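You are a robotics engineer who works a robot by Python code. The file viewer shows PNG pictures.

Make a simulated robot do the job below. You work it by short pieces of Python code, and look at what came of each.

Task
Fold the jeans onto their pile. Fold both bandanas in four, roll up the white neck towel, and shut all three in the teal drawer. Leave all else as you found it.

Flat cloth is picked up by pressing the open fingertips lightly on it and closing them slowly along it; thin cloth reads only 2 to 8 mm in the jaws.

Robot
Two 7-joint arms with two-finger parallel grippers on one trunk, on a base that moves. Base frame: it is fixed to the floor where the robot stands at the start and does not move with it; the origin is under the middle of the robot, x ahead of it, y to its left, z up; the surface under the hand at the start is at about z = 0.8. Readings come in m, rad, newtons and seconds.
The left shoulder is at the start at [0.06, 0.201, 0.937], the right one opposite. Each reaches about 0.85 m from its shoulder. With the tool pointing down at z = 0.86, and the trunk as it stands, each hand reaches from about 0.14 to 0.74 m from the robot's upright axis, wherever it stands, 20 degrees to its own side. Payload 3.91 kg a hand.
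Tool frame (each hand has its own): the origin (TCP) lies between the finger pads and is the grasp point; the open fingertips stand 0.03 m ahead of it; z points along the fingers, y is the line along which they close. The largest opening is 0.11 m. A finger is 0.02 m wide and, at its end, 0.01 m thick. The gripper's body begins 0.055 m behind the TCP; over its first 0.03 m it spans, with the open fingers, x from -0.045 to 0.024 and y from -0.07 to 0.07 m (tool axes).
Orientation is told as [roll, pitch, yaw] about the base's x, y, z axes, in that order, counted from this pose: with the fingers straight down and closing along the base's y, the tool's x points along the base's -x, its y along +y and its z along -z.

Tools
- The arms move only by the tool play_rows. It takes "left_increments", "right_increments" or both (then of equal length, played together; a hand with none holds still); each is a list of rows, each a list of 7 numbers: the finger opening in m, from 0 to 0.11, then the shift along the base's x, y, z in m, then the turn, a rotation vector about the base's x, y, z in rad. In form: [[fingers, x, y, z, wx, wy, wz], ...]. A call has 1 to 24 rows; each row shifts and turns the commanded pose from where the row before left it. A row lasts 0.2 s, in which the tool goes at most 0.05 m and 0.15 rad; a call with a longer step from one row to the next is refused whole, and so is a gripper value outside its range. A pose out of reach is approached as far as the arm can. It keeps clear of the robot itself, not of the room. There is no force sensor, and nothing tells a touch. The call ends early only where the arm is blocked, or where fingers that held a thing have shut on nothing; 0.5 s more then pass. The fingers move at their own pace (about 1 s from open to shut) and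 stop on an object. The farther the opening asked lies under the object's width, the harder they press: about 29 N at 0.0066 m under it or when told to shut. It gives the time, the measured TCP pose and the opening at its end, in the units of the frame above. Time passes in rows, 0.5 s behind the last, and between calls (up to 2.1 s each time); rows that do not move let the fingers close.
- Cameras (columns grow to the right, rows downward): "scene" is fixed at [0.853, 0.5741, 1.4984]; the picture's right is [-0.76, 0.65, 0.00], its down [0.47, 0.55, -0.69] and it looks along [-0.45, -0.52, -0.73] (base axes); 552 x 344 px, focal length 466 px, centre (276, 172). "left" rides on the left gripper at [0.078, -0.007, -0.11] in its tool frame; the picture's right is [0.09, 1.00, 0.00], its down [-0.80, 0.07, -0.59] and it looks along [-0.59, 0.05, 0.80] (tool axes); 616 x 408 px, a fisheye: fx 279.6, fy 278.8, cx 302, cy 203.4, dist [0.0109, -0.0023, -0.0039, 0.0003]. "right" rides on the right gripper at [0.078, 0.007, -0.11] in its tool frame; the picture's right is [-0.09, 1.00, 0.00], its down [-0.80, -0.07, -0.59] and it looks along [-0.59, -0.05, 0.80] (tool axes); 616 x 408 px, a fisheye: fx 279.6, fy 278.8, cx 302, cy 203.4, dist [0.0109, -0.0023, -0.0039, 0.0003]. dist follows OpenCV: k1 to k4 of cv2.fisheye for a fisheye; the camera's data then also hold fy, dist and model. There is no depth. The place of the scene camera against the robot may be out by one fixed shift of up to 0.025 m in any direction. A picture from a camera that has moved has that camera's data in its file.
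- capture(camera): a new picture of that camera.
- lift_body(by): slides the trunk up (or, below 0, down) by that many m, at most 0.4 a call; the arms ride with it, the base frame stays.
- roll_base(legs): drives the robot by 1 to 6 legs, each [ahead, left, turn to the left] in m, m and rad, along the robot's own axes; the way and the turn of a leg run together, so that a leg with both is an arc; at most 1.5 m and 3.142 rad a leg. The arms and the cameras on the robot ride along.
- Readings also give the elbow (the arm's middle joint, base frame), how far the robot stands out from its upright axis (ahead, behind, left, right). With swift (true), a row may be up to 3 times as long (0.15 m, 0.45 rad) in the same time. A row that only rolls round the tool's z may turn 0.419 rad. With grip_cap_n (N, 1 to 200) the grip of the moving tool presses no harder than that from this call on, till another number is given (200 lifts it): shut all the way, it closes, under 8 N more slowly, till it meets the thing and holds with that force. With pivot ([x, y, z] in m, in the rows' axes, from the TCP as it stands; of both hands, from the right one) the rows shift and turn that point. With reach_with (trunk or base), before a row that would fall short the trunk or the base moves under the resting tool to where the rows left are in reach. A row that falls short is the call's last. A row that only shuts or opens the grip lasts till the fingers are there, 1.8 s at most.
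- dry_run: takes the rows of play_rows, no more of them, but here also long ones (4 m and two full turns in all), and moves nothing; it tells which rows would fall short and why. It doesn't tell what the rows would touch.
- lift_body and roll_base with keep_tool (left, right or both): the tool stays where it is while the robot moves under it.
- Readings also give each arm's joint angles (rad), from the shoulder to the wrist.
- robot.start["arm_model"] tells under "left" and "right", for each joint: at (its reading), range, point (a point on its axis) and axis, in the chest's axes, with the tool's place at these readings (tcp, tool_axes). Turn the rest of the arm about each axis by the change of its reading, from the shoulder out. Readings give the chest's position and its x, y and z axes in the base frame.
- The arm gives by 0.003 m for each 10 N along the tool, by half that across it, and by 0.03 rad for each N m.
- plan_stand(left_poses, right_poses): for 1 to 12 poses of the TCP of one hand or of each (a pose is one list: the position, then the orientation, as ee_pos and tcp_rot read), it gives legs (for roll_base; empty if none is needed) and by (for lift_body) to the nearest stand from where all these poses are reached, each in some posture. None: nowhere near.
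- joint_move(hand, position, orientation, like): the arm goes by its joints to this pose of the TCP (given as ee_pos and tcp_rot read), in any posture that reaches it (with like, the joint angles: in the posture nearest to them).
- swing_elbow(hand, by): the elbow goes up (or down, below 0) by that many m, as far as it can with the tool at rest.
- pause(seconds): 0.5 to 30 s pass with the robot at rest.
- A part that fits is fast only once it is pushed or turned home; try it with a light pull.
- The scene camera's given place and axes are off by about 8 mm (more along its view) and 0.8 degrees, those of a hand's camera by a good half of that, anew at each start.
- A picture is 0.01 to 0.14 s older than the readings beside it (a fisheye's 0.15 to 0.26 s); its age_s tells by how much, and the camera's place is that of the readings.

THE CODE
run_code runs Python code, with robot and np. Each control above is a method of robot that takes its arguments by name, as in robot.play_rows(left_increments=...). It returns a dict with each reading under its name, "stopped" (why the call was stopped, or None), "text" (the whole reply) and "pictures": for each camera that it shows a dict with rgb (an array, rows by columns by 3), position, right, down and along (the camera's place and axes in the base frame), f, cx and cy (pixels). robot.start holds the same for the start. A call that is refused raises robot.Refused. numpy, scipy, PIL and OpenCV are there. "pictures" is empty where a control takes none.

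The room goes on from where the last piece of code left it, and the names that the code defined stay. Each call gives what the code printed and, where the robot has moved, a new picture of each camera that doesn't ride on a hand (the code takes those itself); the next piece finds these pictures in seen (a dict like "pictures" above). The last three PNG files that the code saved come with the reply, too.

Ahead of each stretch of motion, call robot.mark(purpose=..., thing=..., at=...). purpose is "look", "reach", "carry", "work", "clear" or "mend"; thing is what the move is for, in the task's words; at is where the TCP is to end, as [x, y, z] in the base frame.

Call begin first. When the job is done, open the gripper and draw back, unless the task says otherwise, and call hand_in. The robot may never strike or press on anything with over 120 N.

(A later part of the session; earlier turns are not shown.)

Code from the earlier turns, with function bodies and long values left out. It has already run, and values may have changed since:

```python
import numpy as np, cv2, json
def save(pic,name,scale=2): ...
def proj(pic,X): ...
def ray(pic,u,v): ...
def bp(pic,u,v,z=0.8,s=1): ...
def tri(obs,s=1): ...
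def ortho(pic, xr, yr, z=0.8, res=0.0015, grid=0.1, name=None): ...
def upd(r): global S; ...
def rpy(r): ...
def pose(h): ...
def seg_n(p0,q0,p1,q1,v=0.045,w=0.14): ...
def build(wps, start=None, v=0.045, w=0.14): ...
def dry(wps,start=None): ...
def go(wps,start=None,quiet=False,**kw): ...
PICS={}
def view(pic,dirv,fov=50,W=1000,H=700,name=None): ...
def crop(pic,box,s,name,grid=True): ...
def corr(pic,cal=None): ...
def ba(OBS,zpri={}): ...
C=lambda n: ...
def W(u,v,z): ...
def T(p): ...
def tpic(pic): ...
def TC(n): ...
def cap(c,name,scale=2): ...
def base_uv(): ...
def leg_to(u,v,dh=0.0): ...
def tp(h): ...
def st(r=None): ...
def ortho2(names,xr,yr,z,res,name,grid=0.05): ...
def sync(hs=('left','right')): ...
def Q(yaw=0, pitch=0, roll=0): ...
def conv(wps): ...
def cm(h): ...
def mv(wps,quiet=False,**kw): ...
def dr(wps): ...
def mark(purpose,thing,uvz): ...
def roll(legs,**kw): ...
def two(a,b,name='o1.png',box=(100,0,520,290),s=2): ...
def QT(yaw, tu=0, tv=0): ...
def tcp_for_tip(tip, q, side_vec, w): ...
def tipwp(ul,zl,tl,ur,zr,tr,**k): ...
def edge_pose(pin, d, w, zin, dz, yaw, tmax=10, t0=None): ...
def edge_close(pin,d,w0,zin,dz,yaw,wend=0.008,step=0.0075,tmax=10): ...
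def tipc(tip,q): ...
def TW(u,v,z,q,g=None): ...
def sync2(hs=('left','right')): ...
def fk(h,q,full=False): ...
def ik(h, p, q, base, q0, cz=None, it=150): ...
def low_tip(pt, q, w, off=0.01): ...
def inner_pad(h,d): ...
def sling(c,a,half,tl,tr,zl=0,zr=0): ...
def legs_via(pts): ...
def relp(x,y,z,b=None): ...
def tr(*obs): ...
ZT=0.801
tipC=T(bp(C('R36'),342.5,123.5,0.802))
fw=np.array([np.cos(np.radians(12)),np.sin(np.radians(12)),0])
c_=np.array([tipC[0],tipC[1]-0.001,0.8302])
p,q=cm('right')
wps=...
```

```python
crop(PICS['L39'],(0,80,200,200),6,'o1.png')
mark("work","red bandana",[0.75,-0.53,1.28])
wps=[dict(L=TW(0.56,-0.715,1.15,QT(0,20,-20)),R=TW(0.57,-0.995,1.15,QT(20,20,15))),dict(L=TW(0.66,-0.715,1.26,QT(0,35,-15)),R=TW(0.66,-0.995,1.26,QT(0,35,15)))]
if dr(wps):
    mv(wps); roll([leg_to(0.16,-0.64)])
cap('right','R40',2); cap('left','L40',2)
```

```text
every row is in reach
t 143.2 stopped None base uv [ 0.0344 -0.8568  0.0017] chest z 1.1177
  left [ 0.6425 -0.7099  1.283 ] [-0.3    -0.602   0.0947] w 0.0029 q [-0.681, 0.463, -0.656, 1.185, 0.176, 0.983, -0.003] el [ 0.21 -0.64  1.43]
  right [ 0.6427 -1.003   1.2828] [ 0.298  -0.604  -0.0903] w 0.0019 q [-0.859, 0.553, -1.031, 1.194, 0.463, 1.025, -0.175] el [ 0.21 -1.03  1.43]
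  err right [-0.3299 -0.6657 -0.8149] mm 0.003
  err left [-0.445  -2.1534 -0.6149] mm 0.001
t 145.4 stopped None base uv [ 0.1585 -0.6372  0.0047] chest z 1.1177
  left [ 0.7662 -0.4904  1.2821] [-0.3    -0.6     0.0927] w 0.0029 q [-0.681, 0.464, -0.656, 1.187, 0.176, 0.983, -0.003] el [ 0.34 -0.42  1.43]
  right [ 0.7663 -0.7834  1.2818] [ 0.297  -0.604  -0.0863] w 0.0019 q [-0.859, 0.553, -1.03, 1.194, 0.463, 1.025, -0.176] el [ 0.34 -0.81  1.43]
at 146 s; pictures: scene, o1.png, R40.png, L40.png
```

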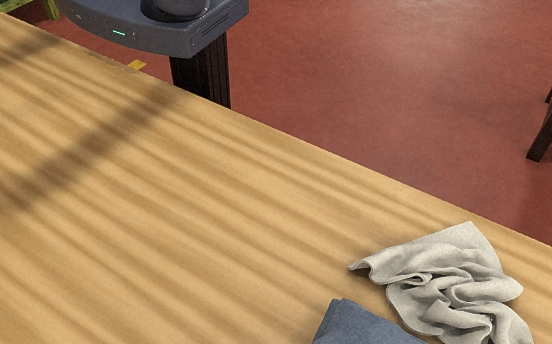

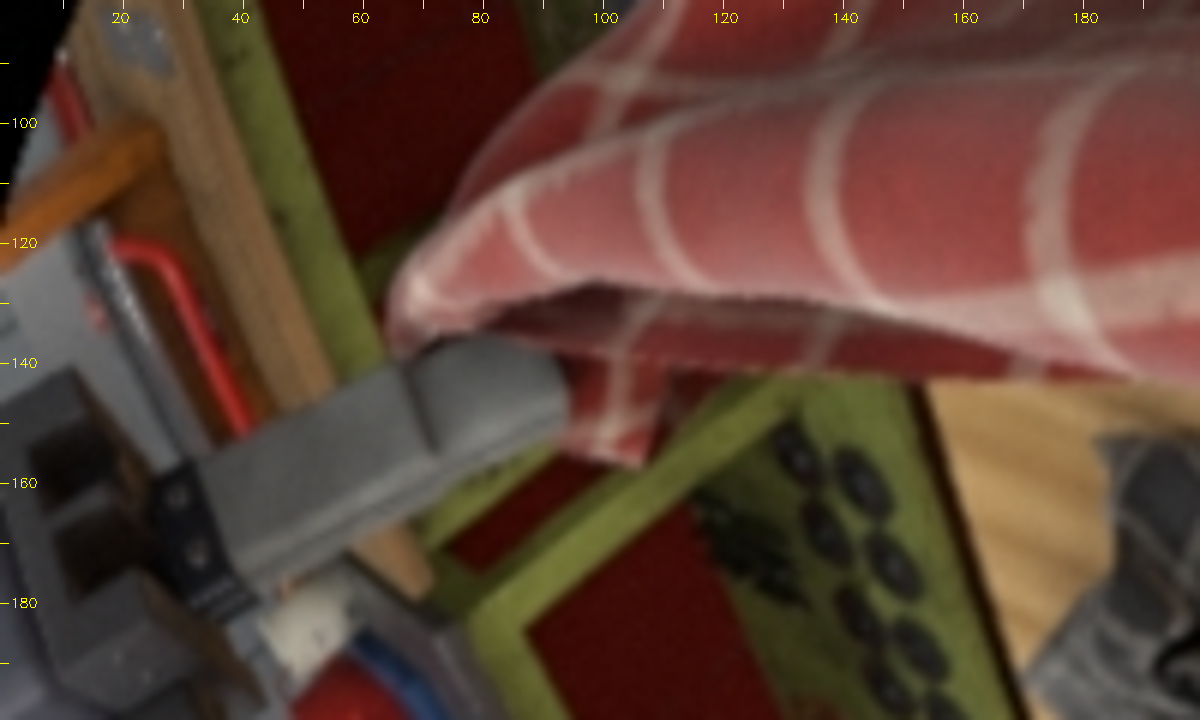

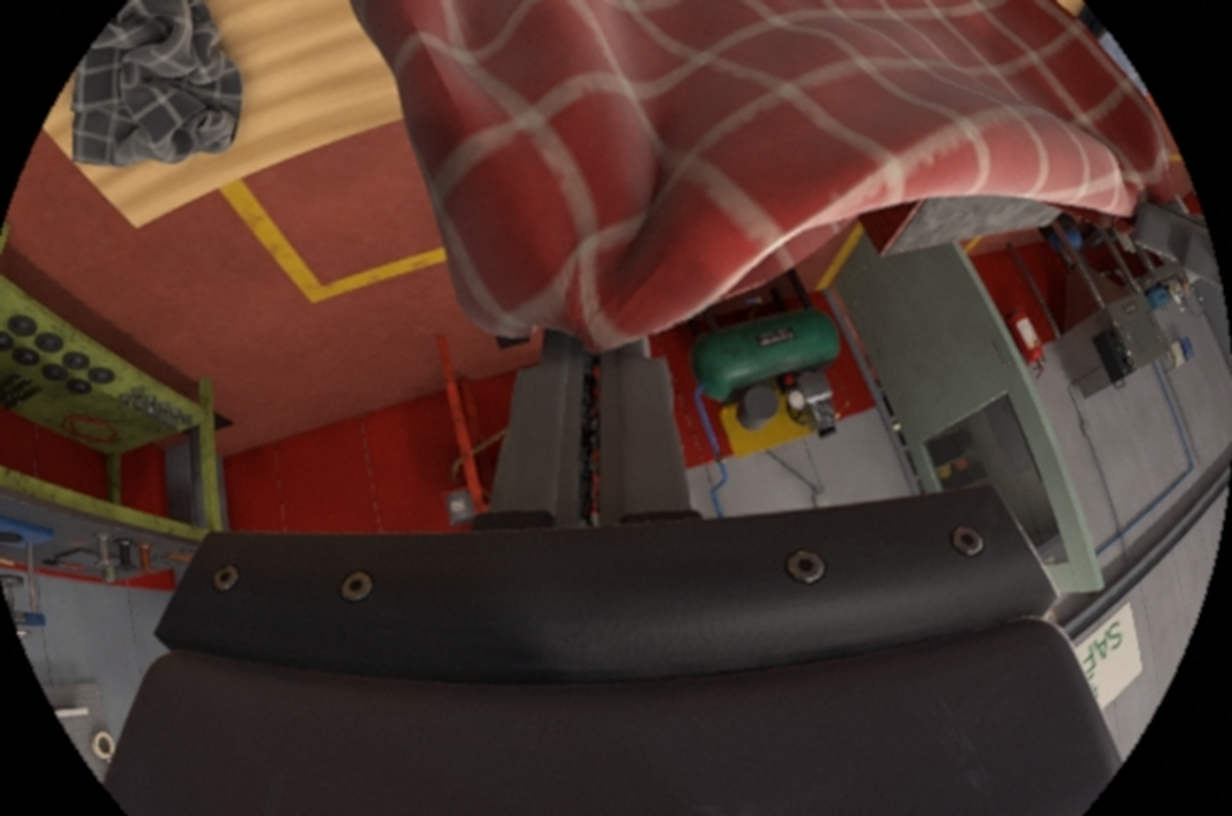

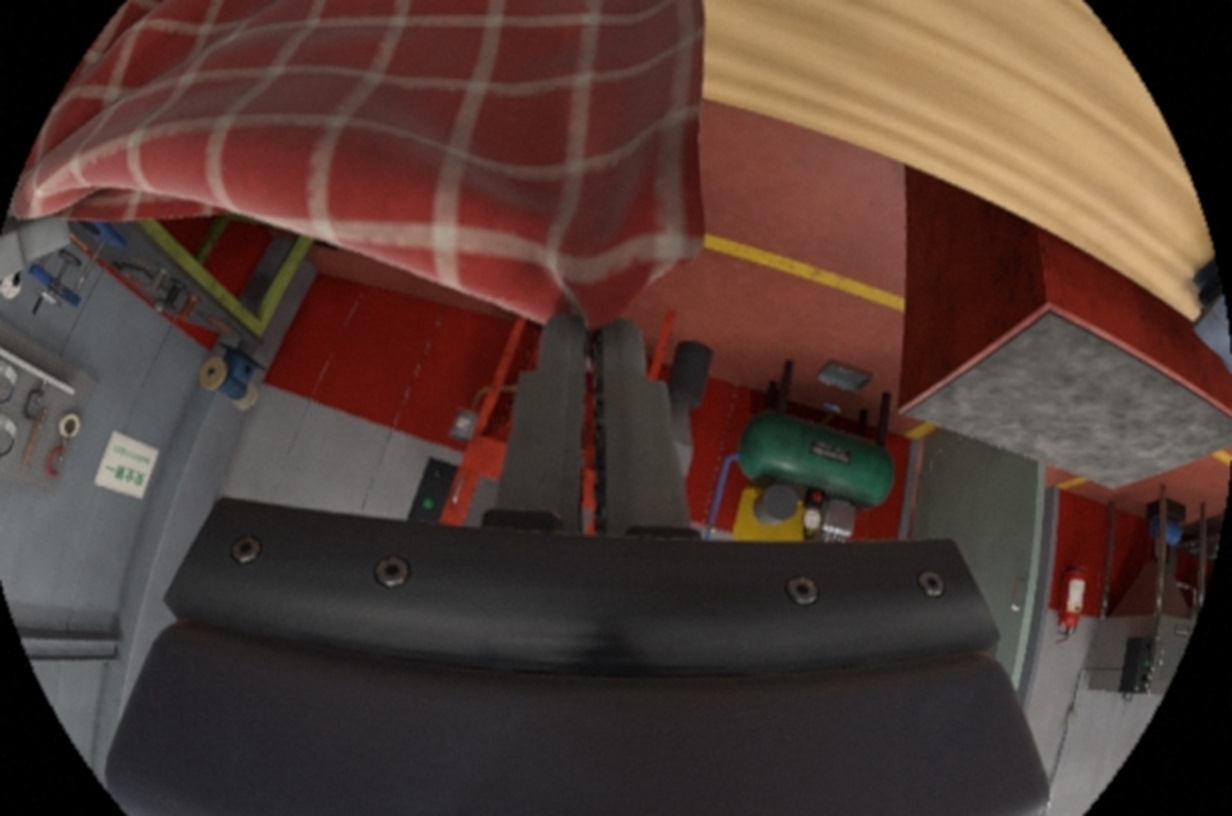

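```python
vl,vr=-0.497,-0.777
def both(u,z,tu,tv,**k): return dict(L=TW(u,vl,z,QT(0,tu,-tv)),R=TW(u,vr,z,QT(0,tu,tv)),**k)
wps=[both(0.92,1.255,47,15,v=0.035),both(0.92,1.235,47,15,n=3),both(0.80,1.11,40,15,v=0.035),both(0.66,0.98,25,20,v=0.035),both(0.55,0.875,12,25,v=0.03),both(0.485,0.82,5,28,v=0.025)]
if dr(wps):
    mark("work","red bandana",wps[-1]['R'][0]); mv(wps)
cap('right','R41',2); cap('left','L41',2)
```

```text
every row is in reach
t 155.4 stopped None base uv [ 0.1586 -0.6371  0.0047] chest z 1.118
  left [ 0.4809 -0.4846  0.8469] [-0.489  -0.082   0.0247] w 0.0029 q [0.478, 0.785, 0.208, 2.311, 0.548, 0.024, -0.895] el [ 0.43 -0.25  1.3 ]
  right [ 0.4811 -0.7917  0.8465] [ 0.489  -0.084  -0.0203] w 0.0019 q [0.304, 0.764, -0.016, 2.311, 1.424, 0.171, -1.745] el [ 0.44 -0.99  1.32]
  err right [-1.3669 -0.5856  0.1212] mm 0.001
  err left [-1.5657 -1.6501  0.5212] mm 0.004
at 155 s; pictures: scene, R41.png, L41.png
```

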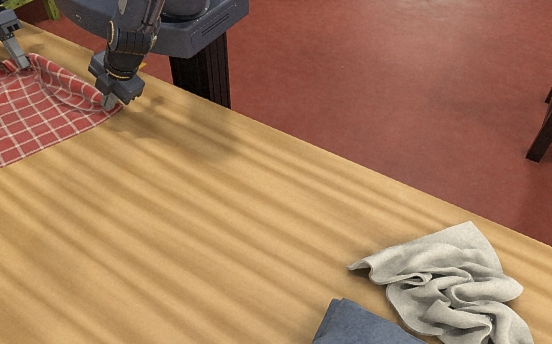

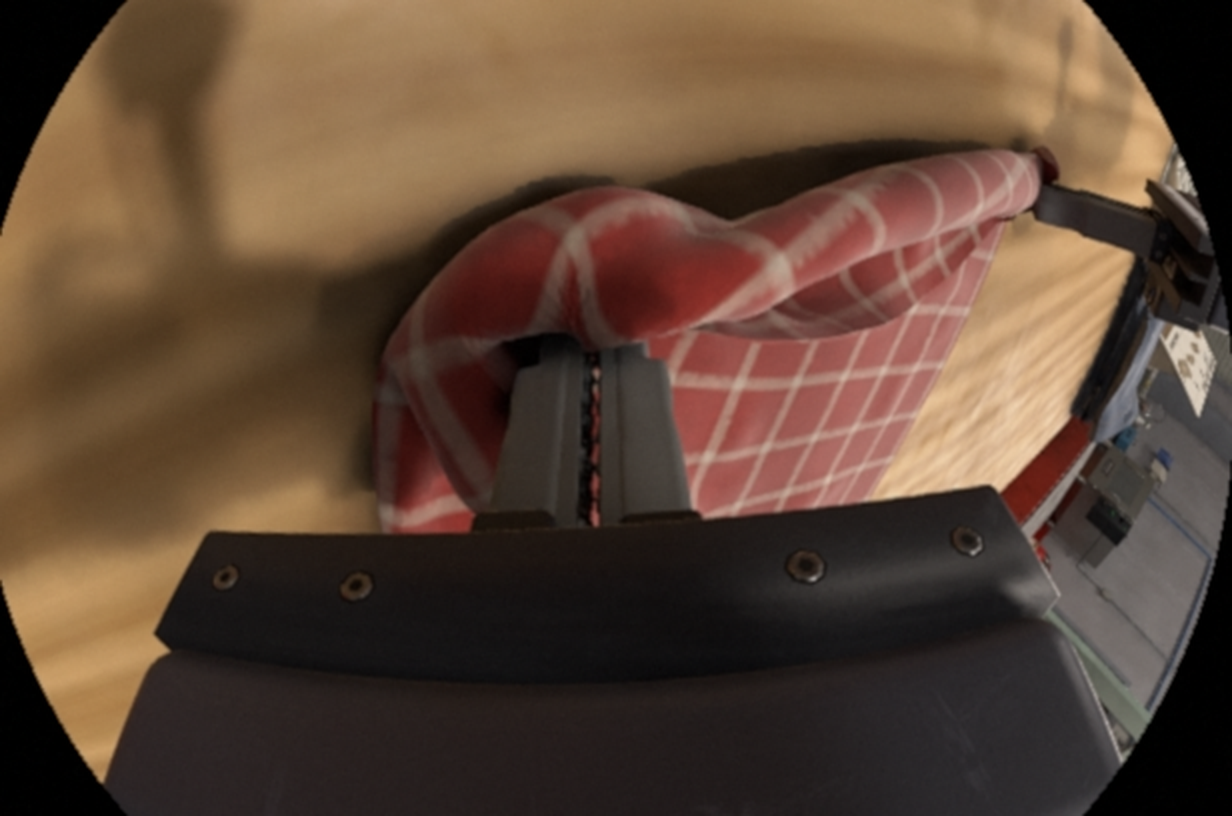

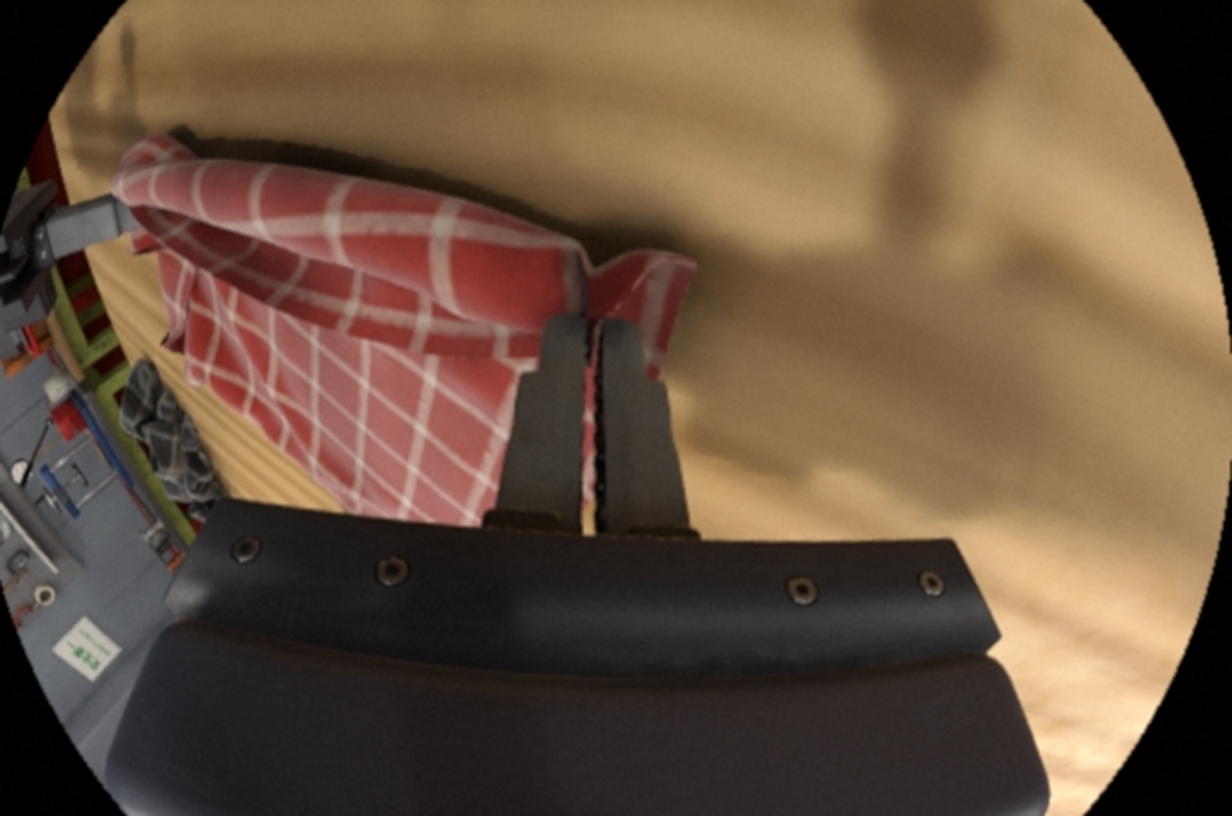

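```python
p,q=cm('right')
mark("clear","red bandana",[0.50,-0.80,1.05])
wps=[dict(R=(p+[0,-0.004,0.006],None,0.04),n=3,ramp=True),dict(R=(p+[0,-0.02,0.07],QT(0,5,20))),dict(R=([0.50,-0.80,1.05],QT(0,5,0)))]
if dr(wps): mv(wps)
cap('right','R42',2); cap('left','L42',0)
ortho(TC('R42'),(0.35,1.0),(-1.05,-0.35),z=0.803,res=0.0007,grid=0.05,name='o1.png');
```

```text
every row is in reach
t 157.7 stopped None base uv [ 0.1586 -0.6371  0.0047] chest z 1.1179
  left [ 0.4813 -0.4844  0.847 ] [-0.489  -0.084   0.0247] w 0.0029 q [0.473, 0.785, 0.204, 2.309, 0.548, 0.026, -0.894] el [ 0.43 -0.25  1.3 ]
  right [ 0.4988 -0.8005  1.0502] [-0.005  -0.091   0.0007] w 0.0403 q [-1.401, 0.386, -1.288, 2.203, 0.009, 0.784, 0.124] el [ 0.24 -0.83  1.45]
  err right [-1.173  -0.4509  0.2   ] mm 0.006
at 158 s; pictures: scene, R42.png, o1.png
```

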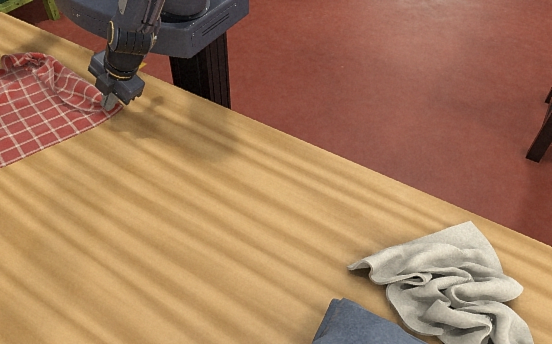

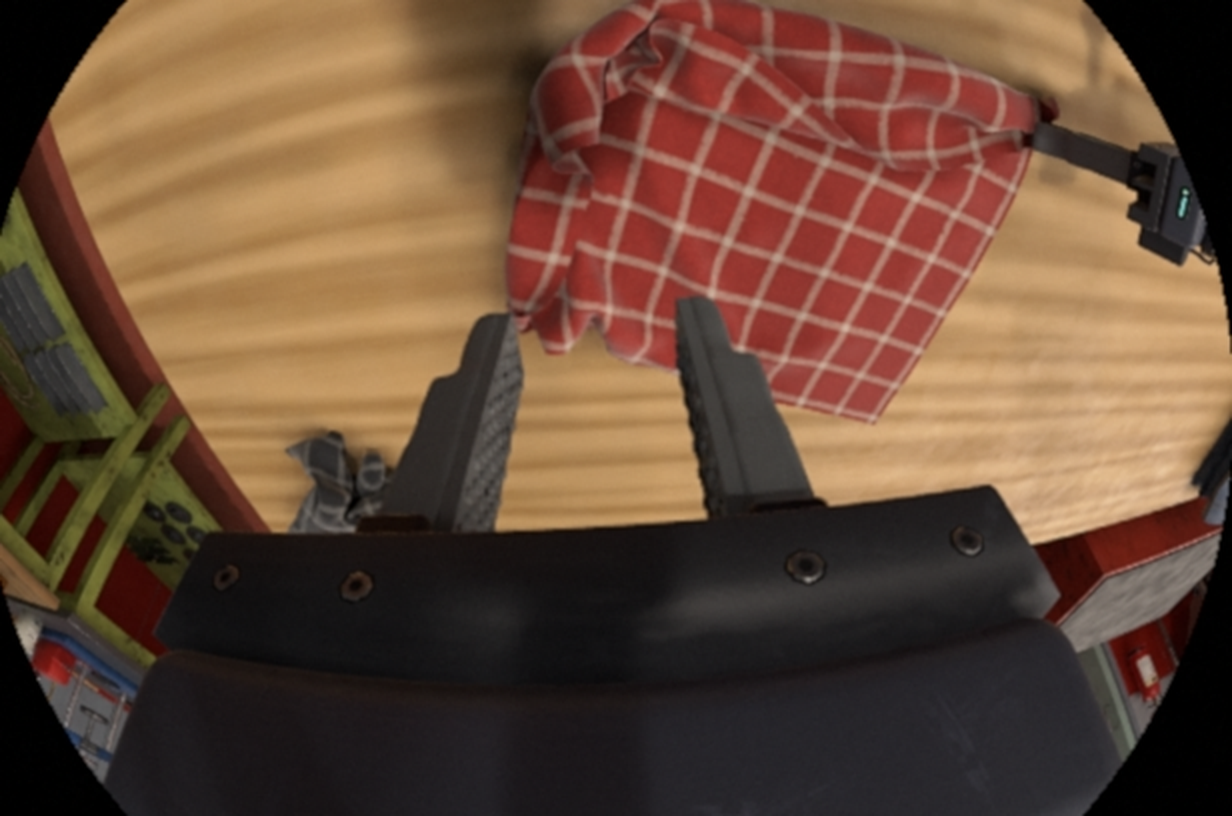

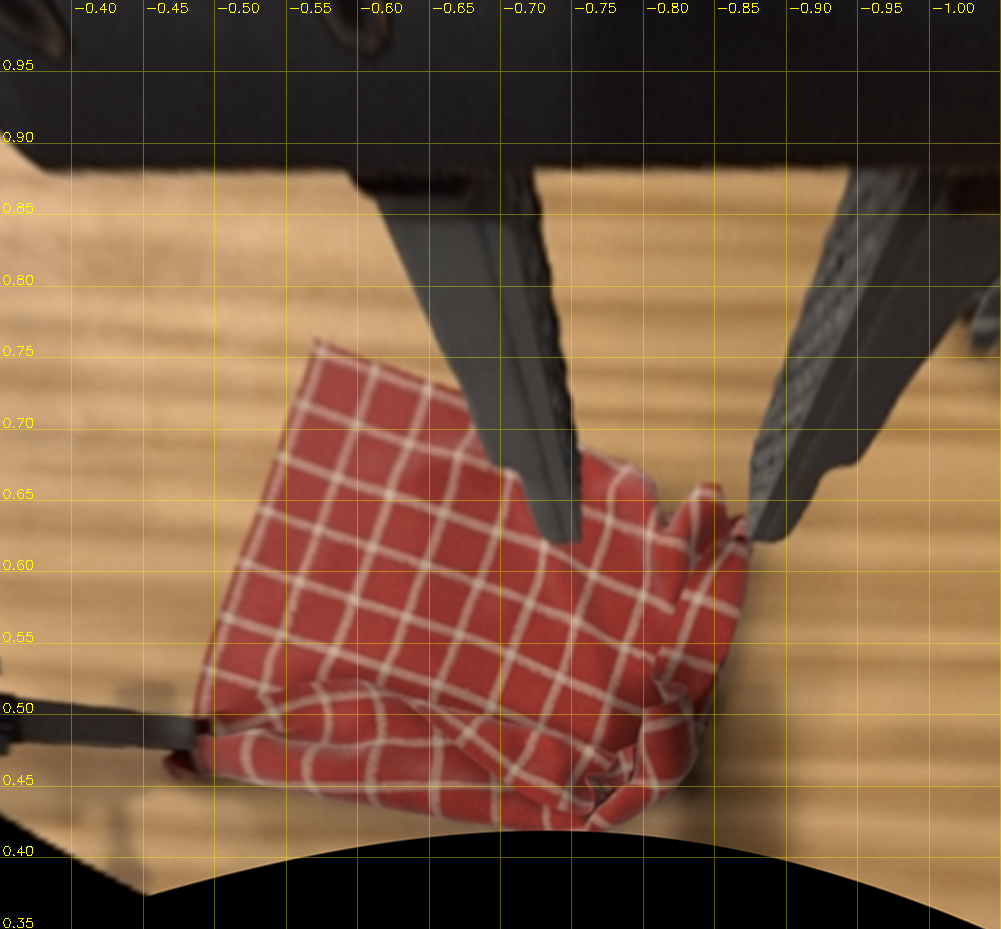

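```python
p,q=cm('left')
mark("clear","red bandana",[0.50,-0.53,1.02])
wps=[dict(L=(p+[-0.006,0.004,0.004],None,0.04),n=3,ramp=True),dict(L=(p+[-0.015,0.03,0.06],QT(0,5,-20))),dict(L=([0.50,-0.53,1.02],QT(0,0,0)))]
if dr(wps): mv(wps)
cap('left','L43',2); cap('right','R43',0)
crop(PICS['R43'],(230,0,390,190),6,'o2.png')
ortho2(['L43','R43'],[(0.38,0.82)]*2,[(-0.95,-0.40)]*2,0.803,0.00065,'o1.png')
```

```text
every row is in reach
t 160.6 stopped None base uv [ 0.1586 -0.6371  0.0047] chest z 1.1182
  left [ 0.4992 -0.532   1.0195] [-0.002   0.002  -0.0013] w 0.0399 q [-1.04, 0.459, -0.728, 2.135, -0.04, 0.777, 0.374] el [ 0.29 -0.45  1.45]
  right [ 0.4989 -0.8006  1.0495] [-0.003  -0.089   0.0027] w 0.0403 q [-1.395, 0.389, -1.281, 2.201, 0.014, 0.782, 0.119] el [ 0.24 -0.83  1.45]
  err left [-0.8429 -2.0315 -0.5   ] mm 0.003
at 161 s; pictures: scene, L43.png, o2.png, o1.png
```

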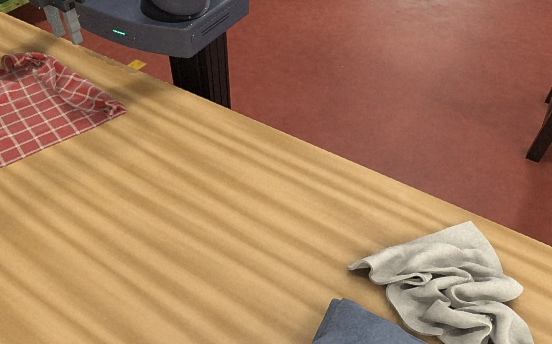

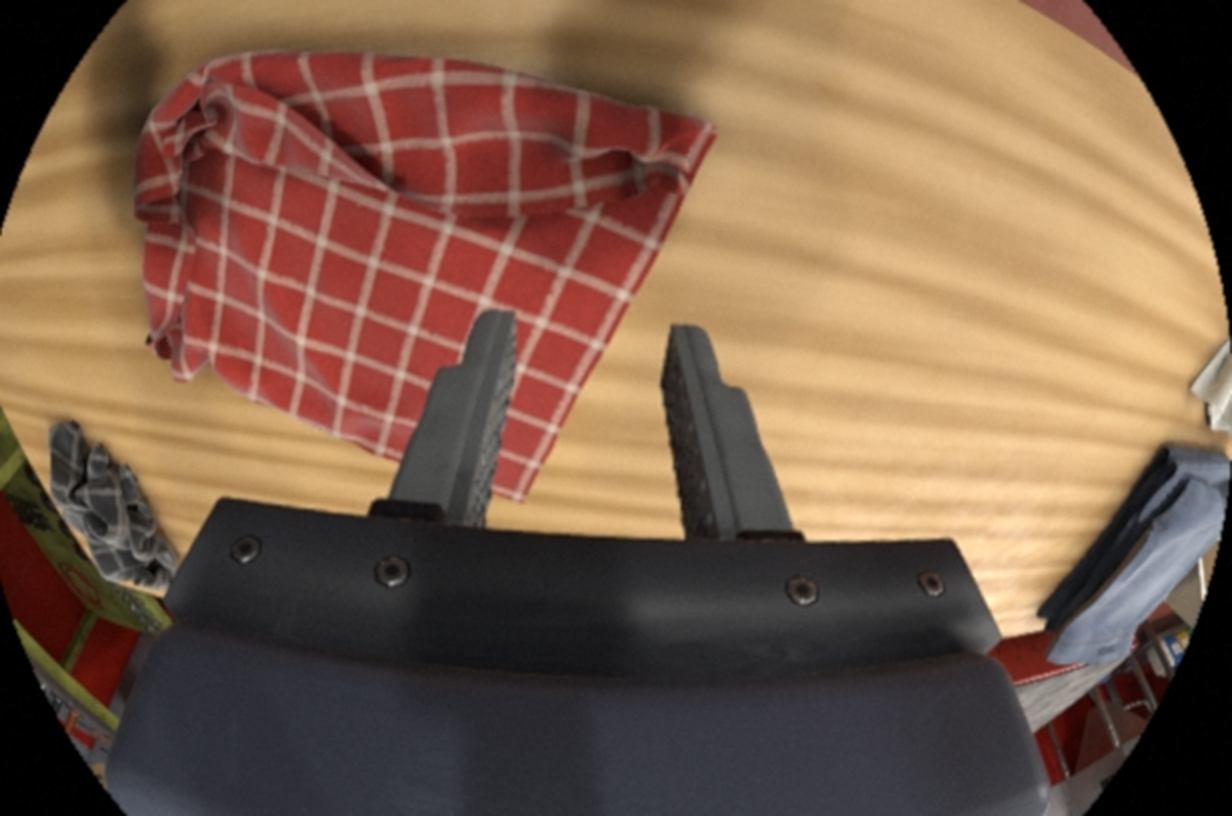

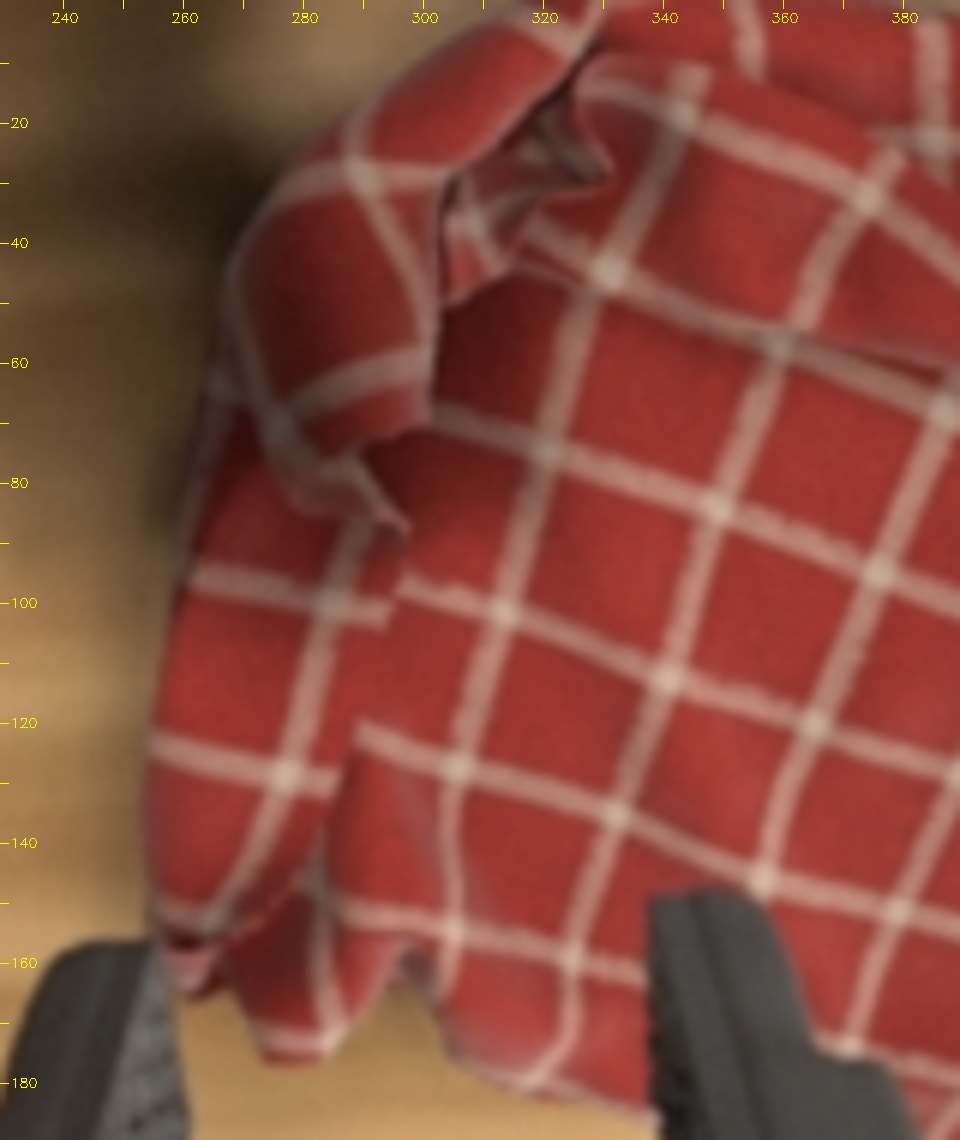

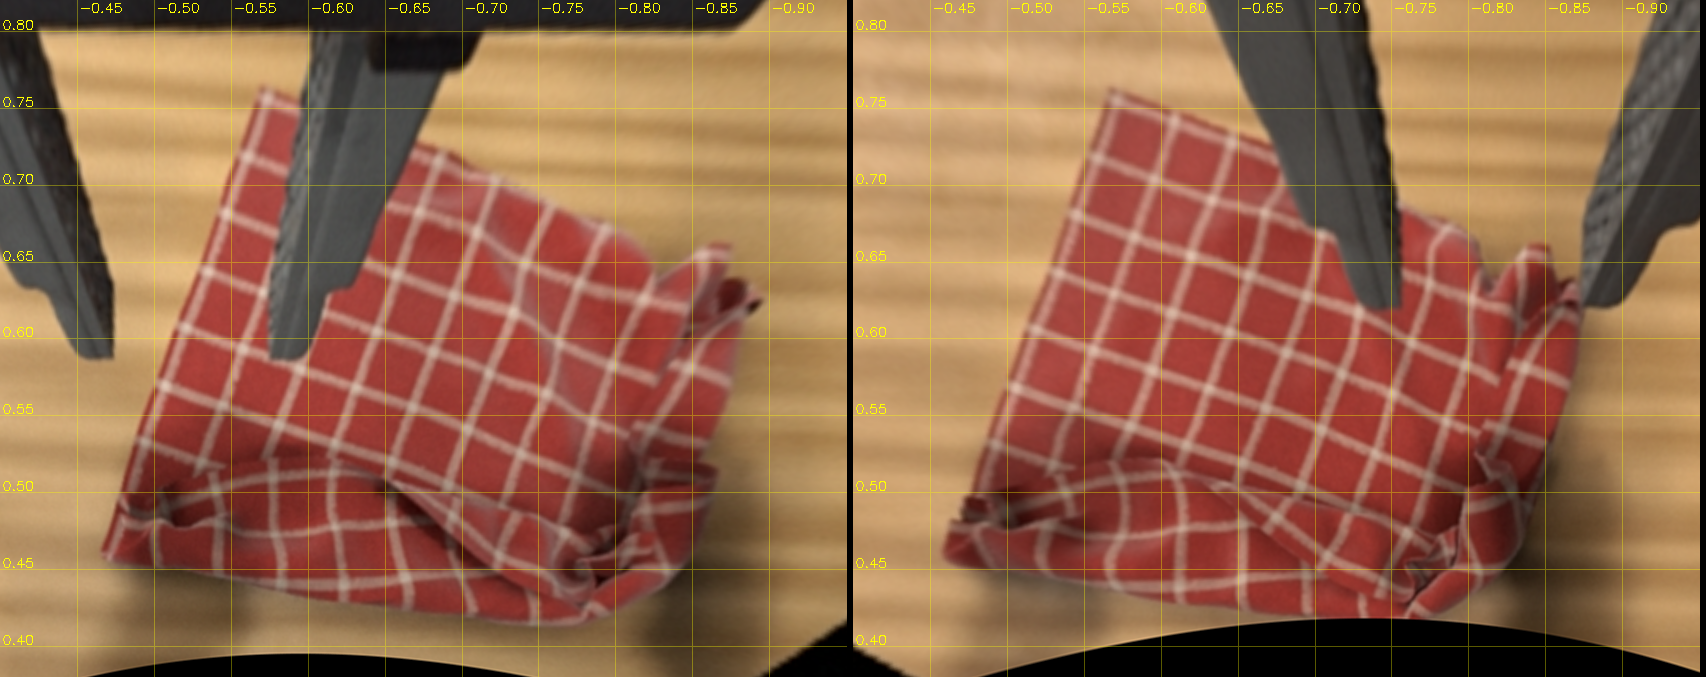

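```python
wps=[dict(L=([0.745,-0.575,0.90],QT(-20,0,0),0.04),R=([0.635,-0.895,0.92],QT(55,0,0),0.04))]
if dr(wps):
    mark("reach","red bandana",wps[-1]['R'][0]); mv(wps)
cap('left','L44',2); cap('right','R44',2)
```

```text
every row is in reach
t 163.4 stopped None base uv [ 0.1586 -0.6371  0.0047] chest z 1.1182
  left [ 0.7433 -0.5768  0.9008] [-0.      0.002  -0.3453] w 0.0399 q [-0.457, 1.161, -0.403, 1.175, 0.038, 0.935, -0.101] el [ 0.5  -0.52  1.29]
  right [ 0.6336 -0.8962  0.9197] [ 0.003  -0.002   0.9587] w 0.0403 q [-0.265, 0.747, -0.55, 1.756, 0.033, 0.663, -1.129] el [ 0.44 -0.86  1.37]
  err right [-1.3923 -1.1871 -0.3   ] mm 0.004
  err left [-1.7    -1.7984  0.8   ] mm 0.004
at 163 s; pictures: scene, L44.png, R44.png
```

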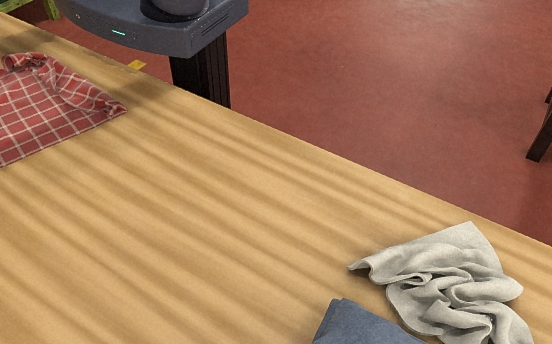

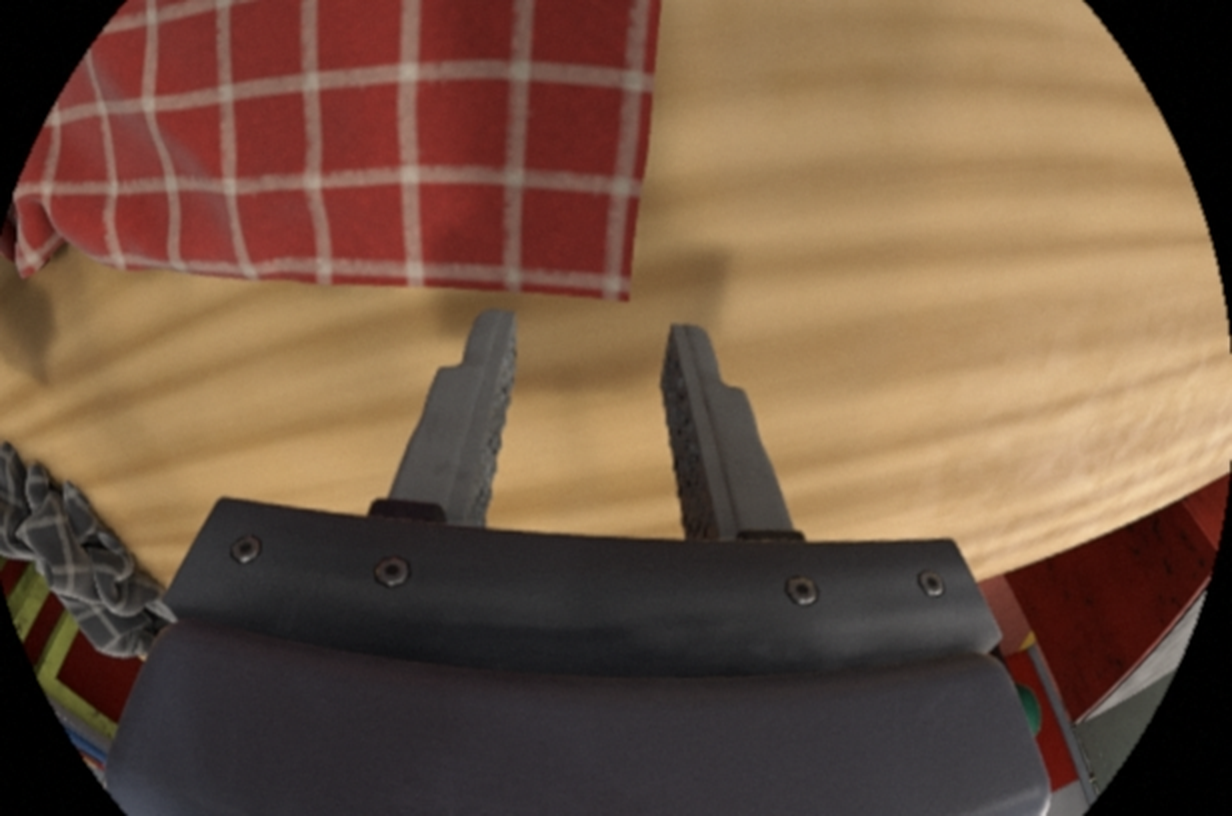

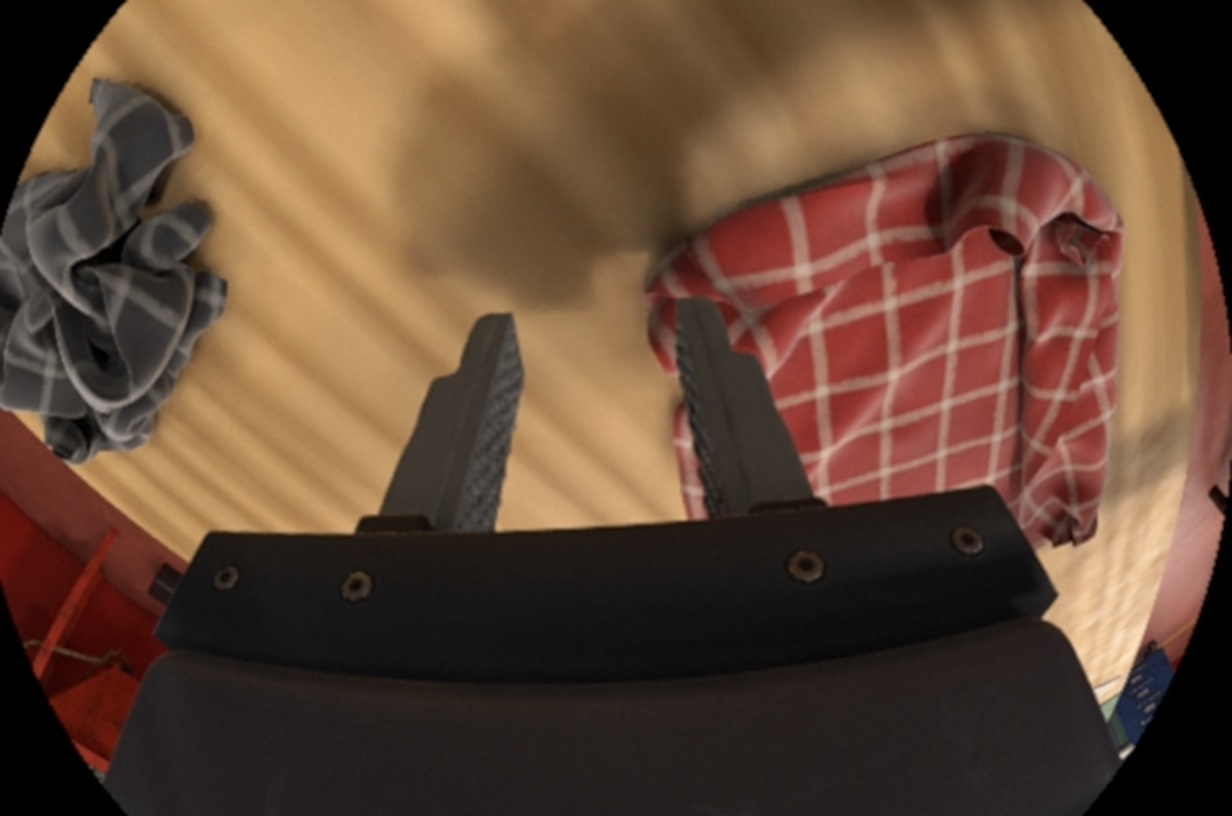

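```python
crop(PICS['R44'],(310,90,450,220),8,'o1.png'); crop(PICS['L43'],(55,120,135,205),11,'o2.png'); crop(PICS['L44'],(0,70,90,150),10,'o3.png')
```

```text
at 163 s; pictures: o1.png, o2.png, o3.png
```

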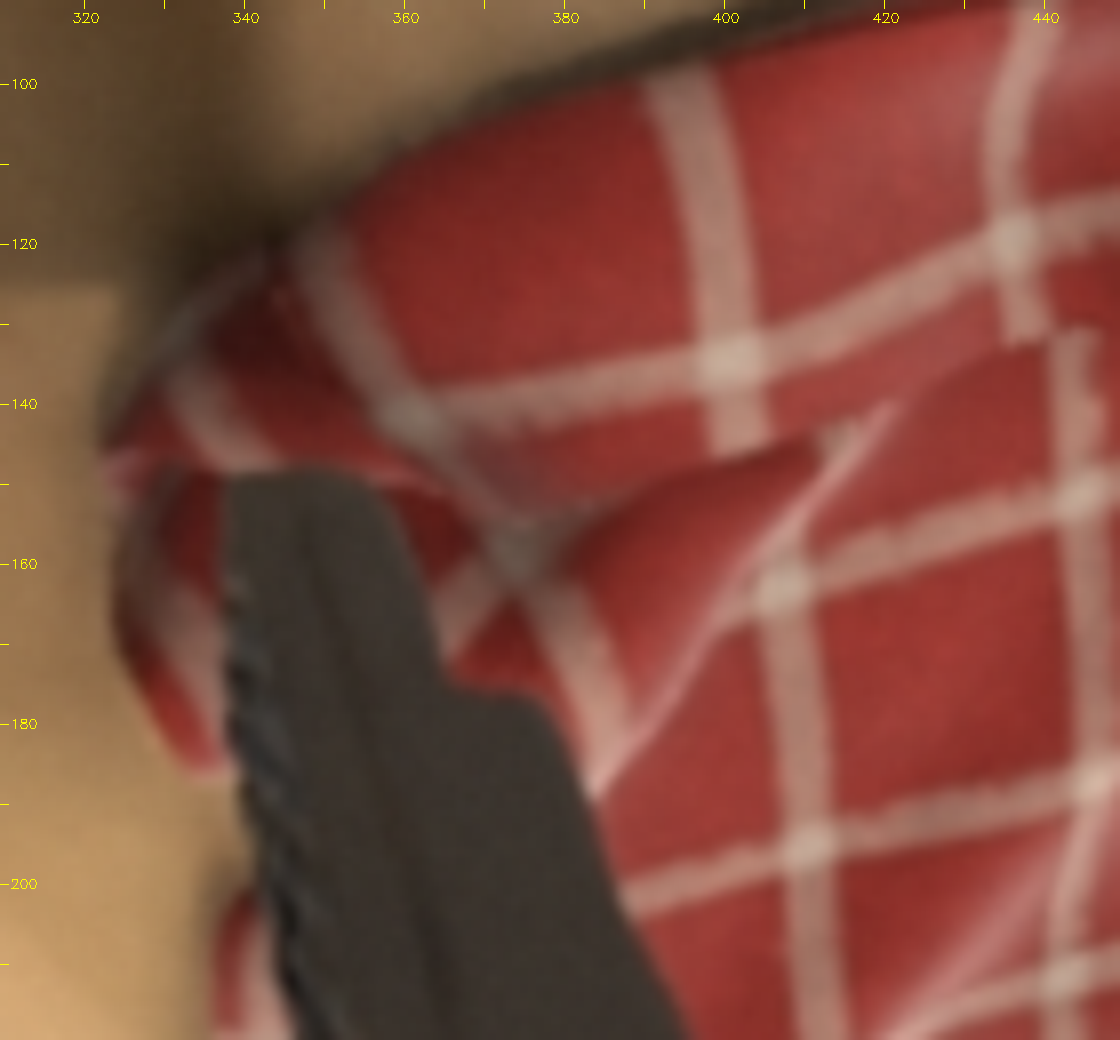

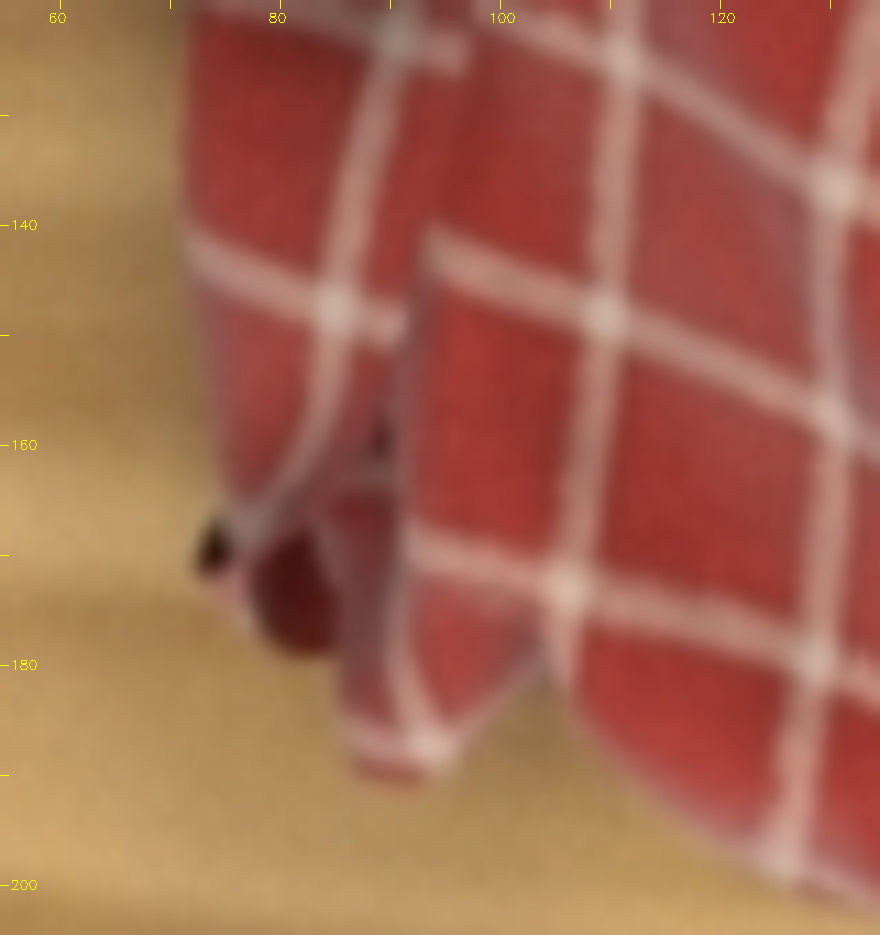

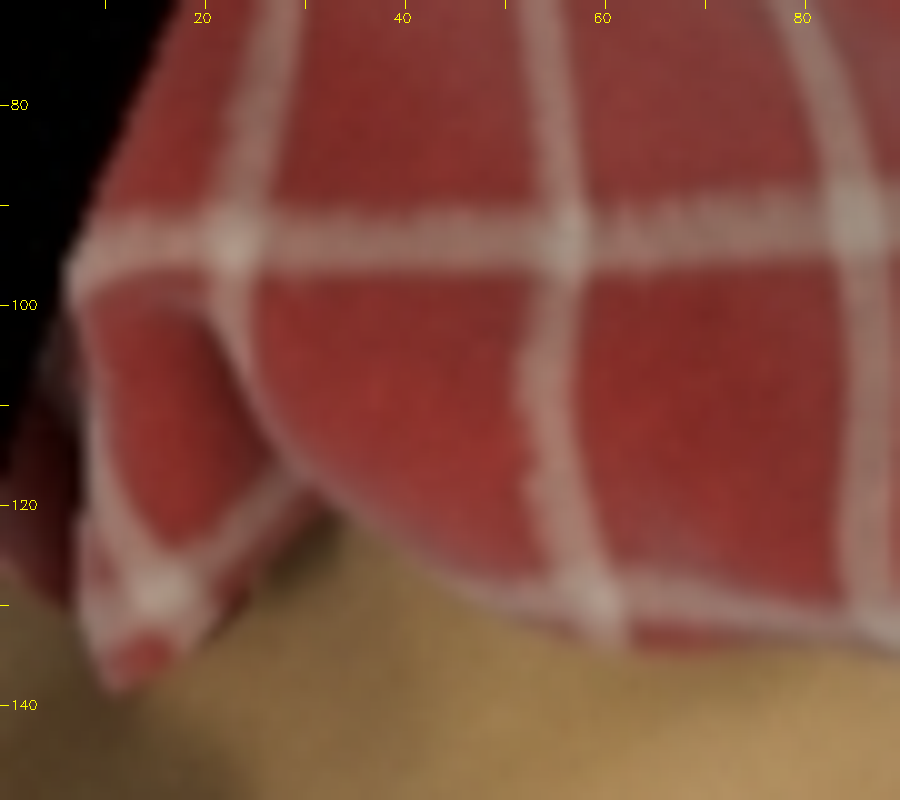

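```python
print('tip',tr(('R44',322.5,148),('L43',72.5,171)))
print('cross on flap',tr(('R44',361,142),('L43',77,168),('R43',264,153)))
print('cross 2',tr(('R44',400,135),('L43',85,148),('R43',277,129)))
print('peak',tr(('L44',15,129),('L43',93.5,187.5),('R43',284,173)))
print('A',tr(('L44',314.5,150),('L43',262,251),('R43',437,212)), T(bp(C('L44'),314.5,150,0.802)))
ortho2(['R44','R43'],[(0.55,0.70)]*2,[(-0.93,-0.77)]*2,0.812,0.0002,'o1.png',grid=0.02)
```

```text
tip (array([ 0.6221, -0.8732,  0.8231]), array([0.0098, 0.0098]))
cross on flap (array([ 0.6043, -0.856 ,  0.8257]), array([0.0006, 0.0006, 0.0003]))
cross 2 (array([ 0.5756, -0.8356,  0.8153]), array([0.0005, 0.0005, 0.0005]))
peak (array([ 0.6373, -0.8326,  0.8269]), array([0.001 , 0.0002, 0.0009]))
A (array([ 0.7664, -0.5671,  0.7993]), array([0.0007, 0.001 , 0.0007])) [ 0.765  -0.5662  0.802 ]
at 163 s; pictures: o1.png
```

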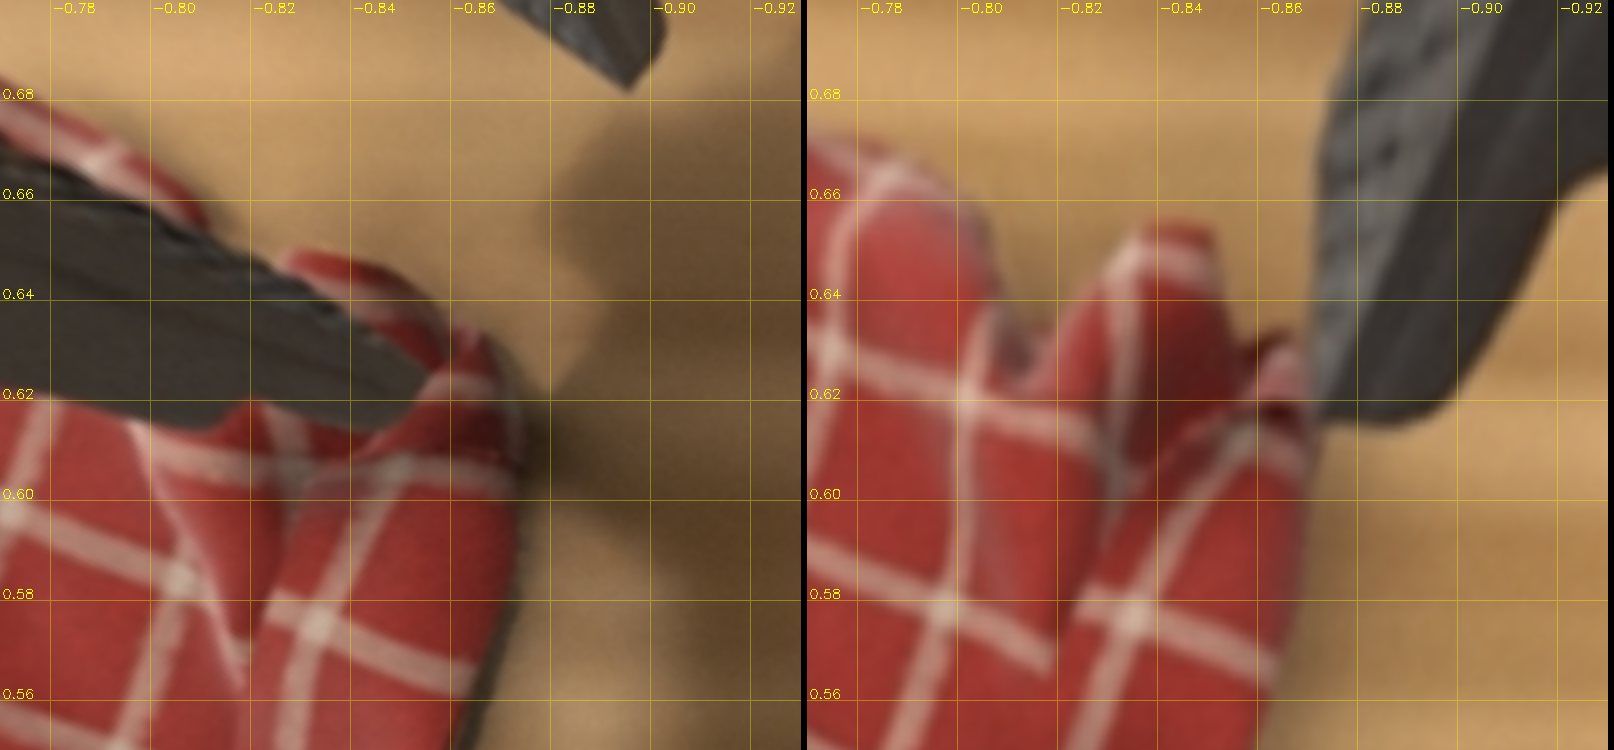

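```python
A=np.array([0.7655,-0.5665]); eD=np.array([-0.365,-0.931]); eB=np.array([-0.931,0.365])
pinA=A+0.011*eD+0.026*eB
p,q=edge_pose(pinA,eB,0.031,ZT-0.001,0.001,-111.4)
mark("reach","red bandana",p)
wps=[dict(L=(p+[0,0,0.025],q,0.031),R=([0.607,-0.861,0.885],QT(82),0.035)),dict(L=(p,q),n=3)]
if dr(wps): mv(wps)
cap('left','L45',0); cap('right','R45',0); two('L45','R45')
```

```text
every row is in reach
t 166.9 stopped None base uv [ 0.1586 -0.6371  0.0047] chest z 1.1178
  left [ 0.7499 -0.5752  0.8307] [-0.031   0.004  -1.9433] w 0.0311 q [-0.236, 1.288, -0.07, 1.07, -0.356, 0.923, -1.492] el [ 0.53 -0.47  1.23]
  right [ 0.6051 -0.8621  0.8849] [ 0.002  -0.003   1.4277] w 0.0355 q [-0.25, 0.78, -0.443, 1.878, -0.079, 0.508, -1.429] el [ 0.45 -0.86  1.36]
  err right [-1.9113 -1.1332 -0.1   ] mm 0.005
  err left [-2.6446 -2.0182  1.1551] mm 0.005
at 167 s; pictures: scene, o1.png
```

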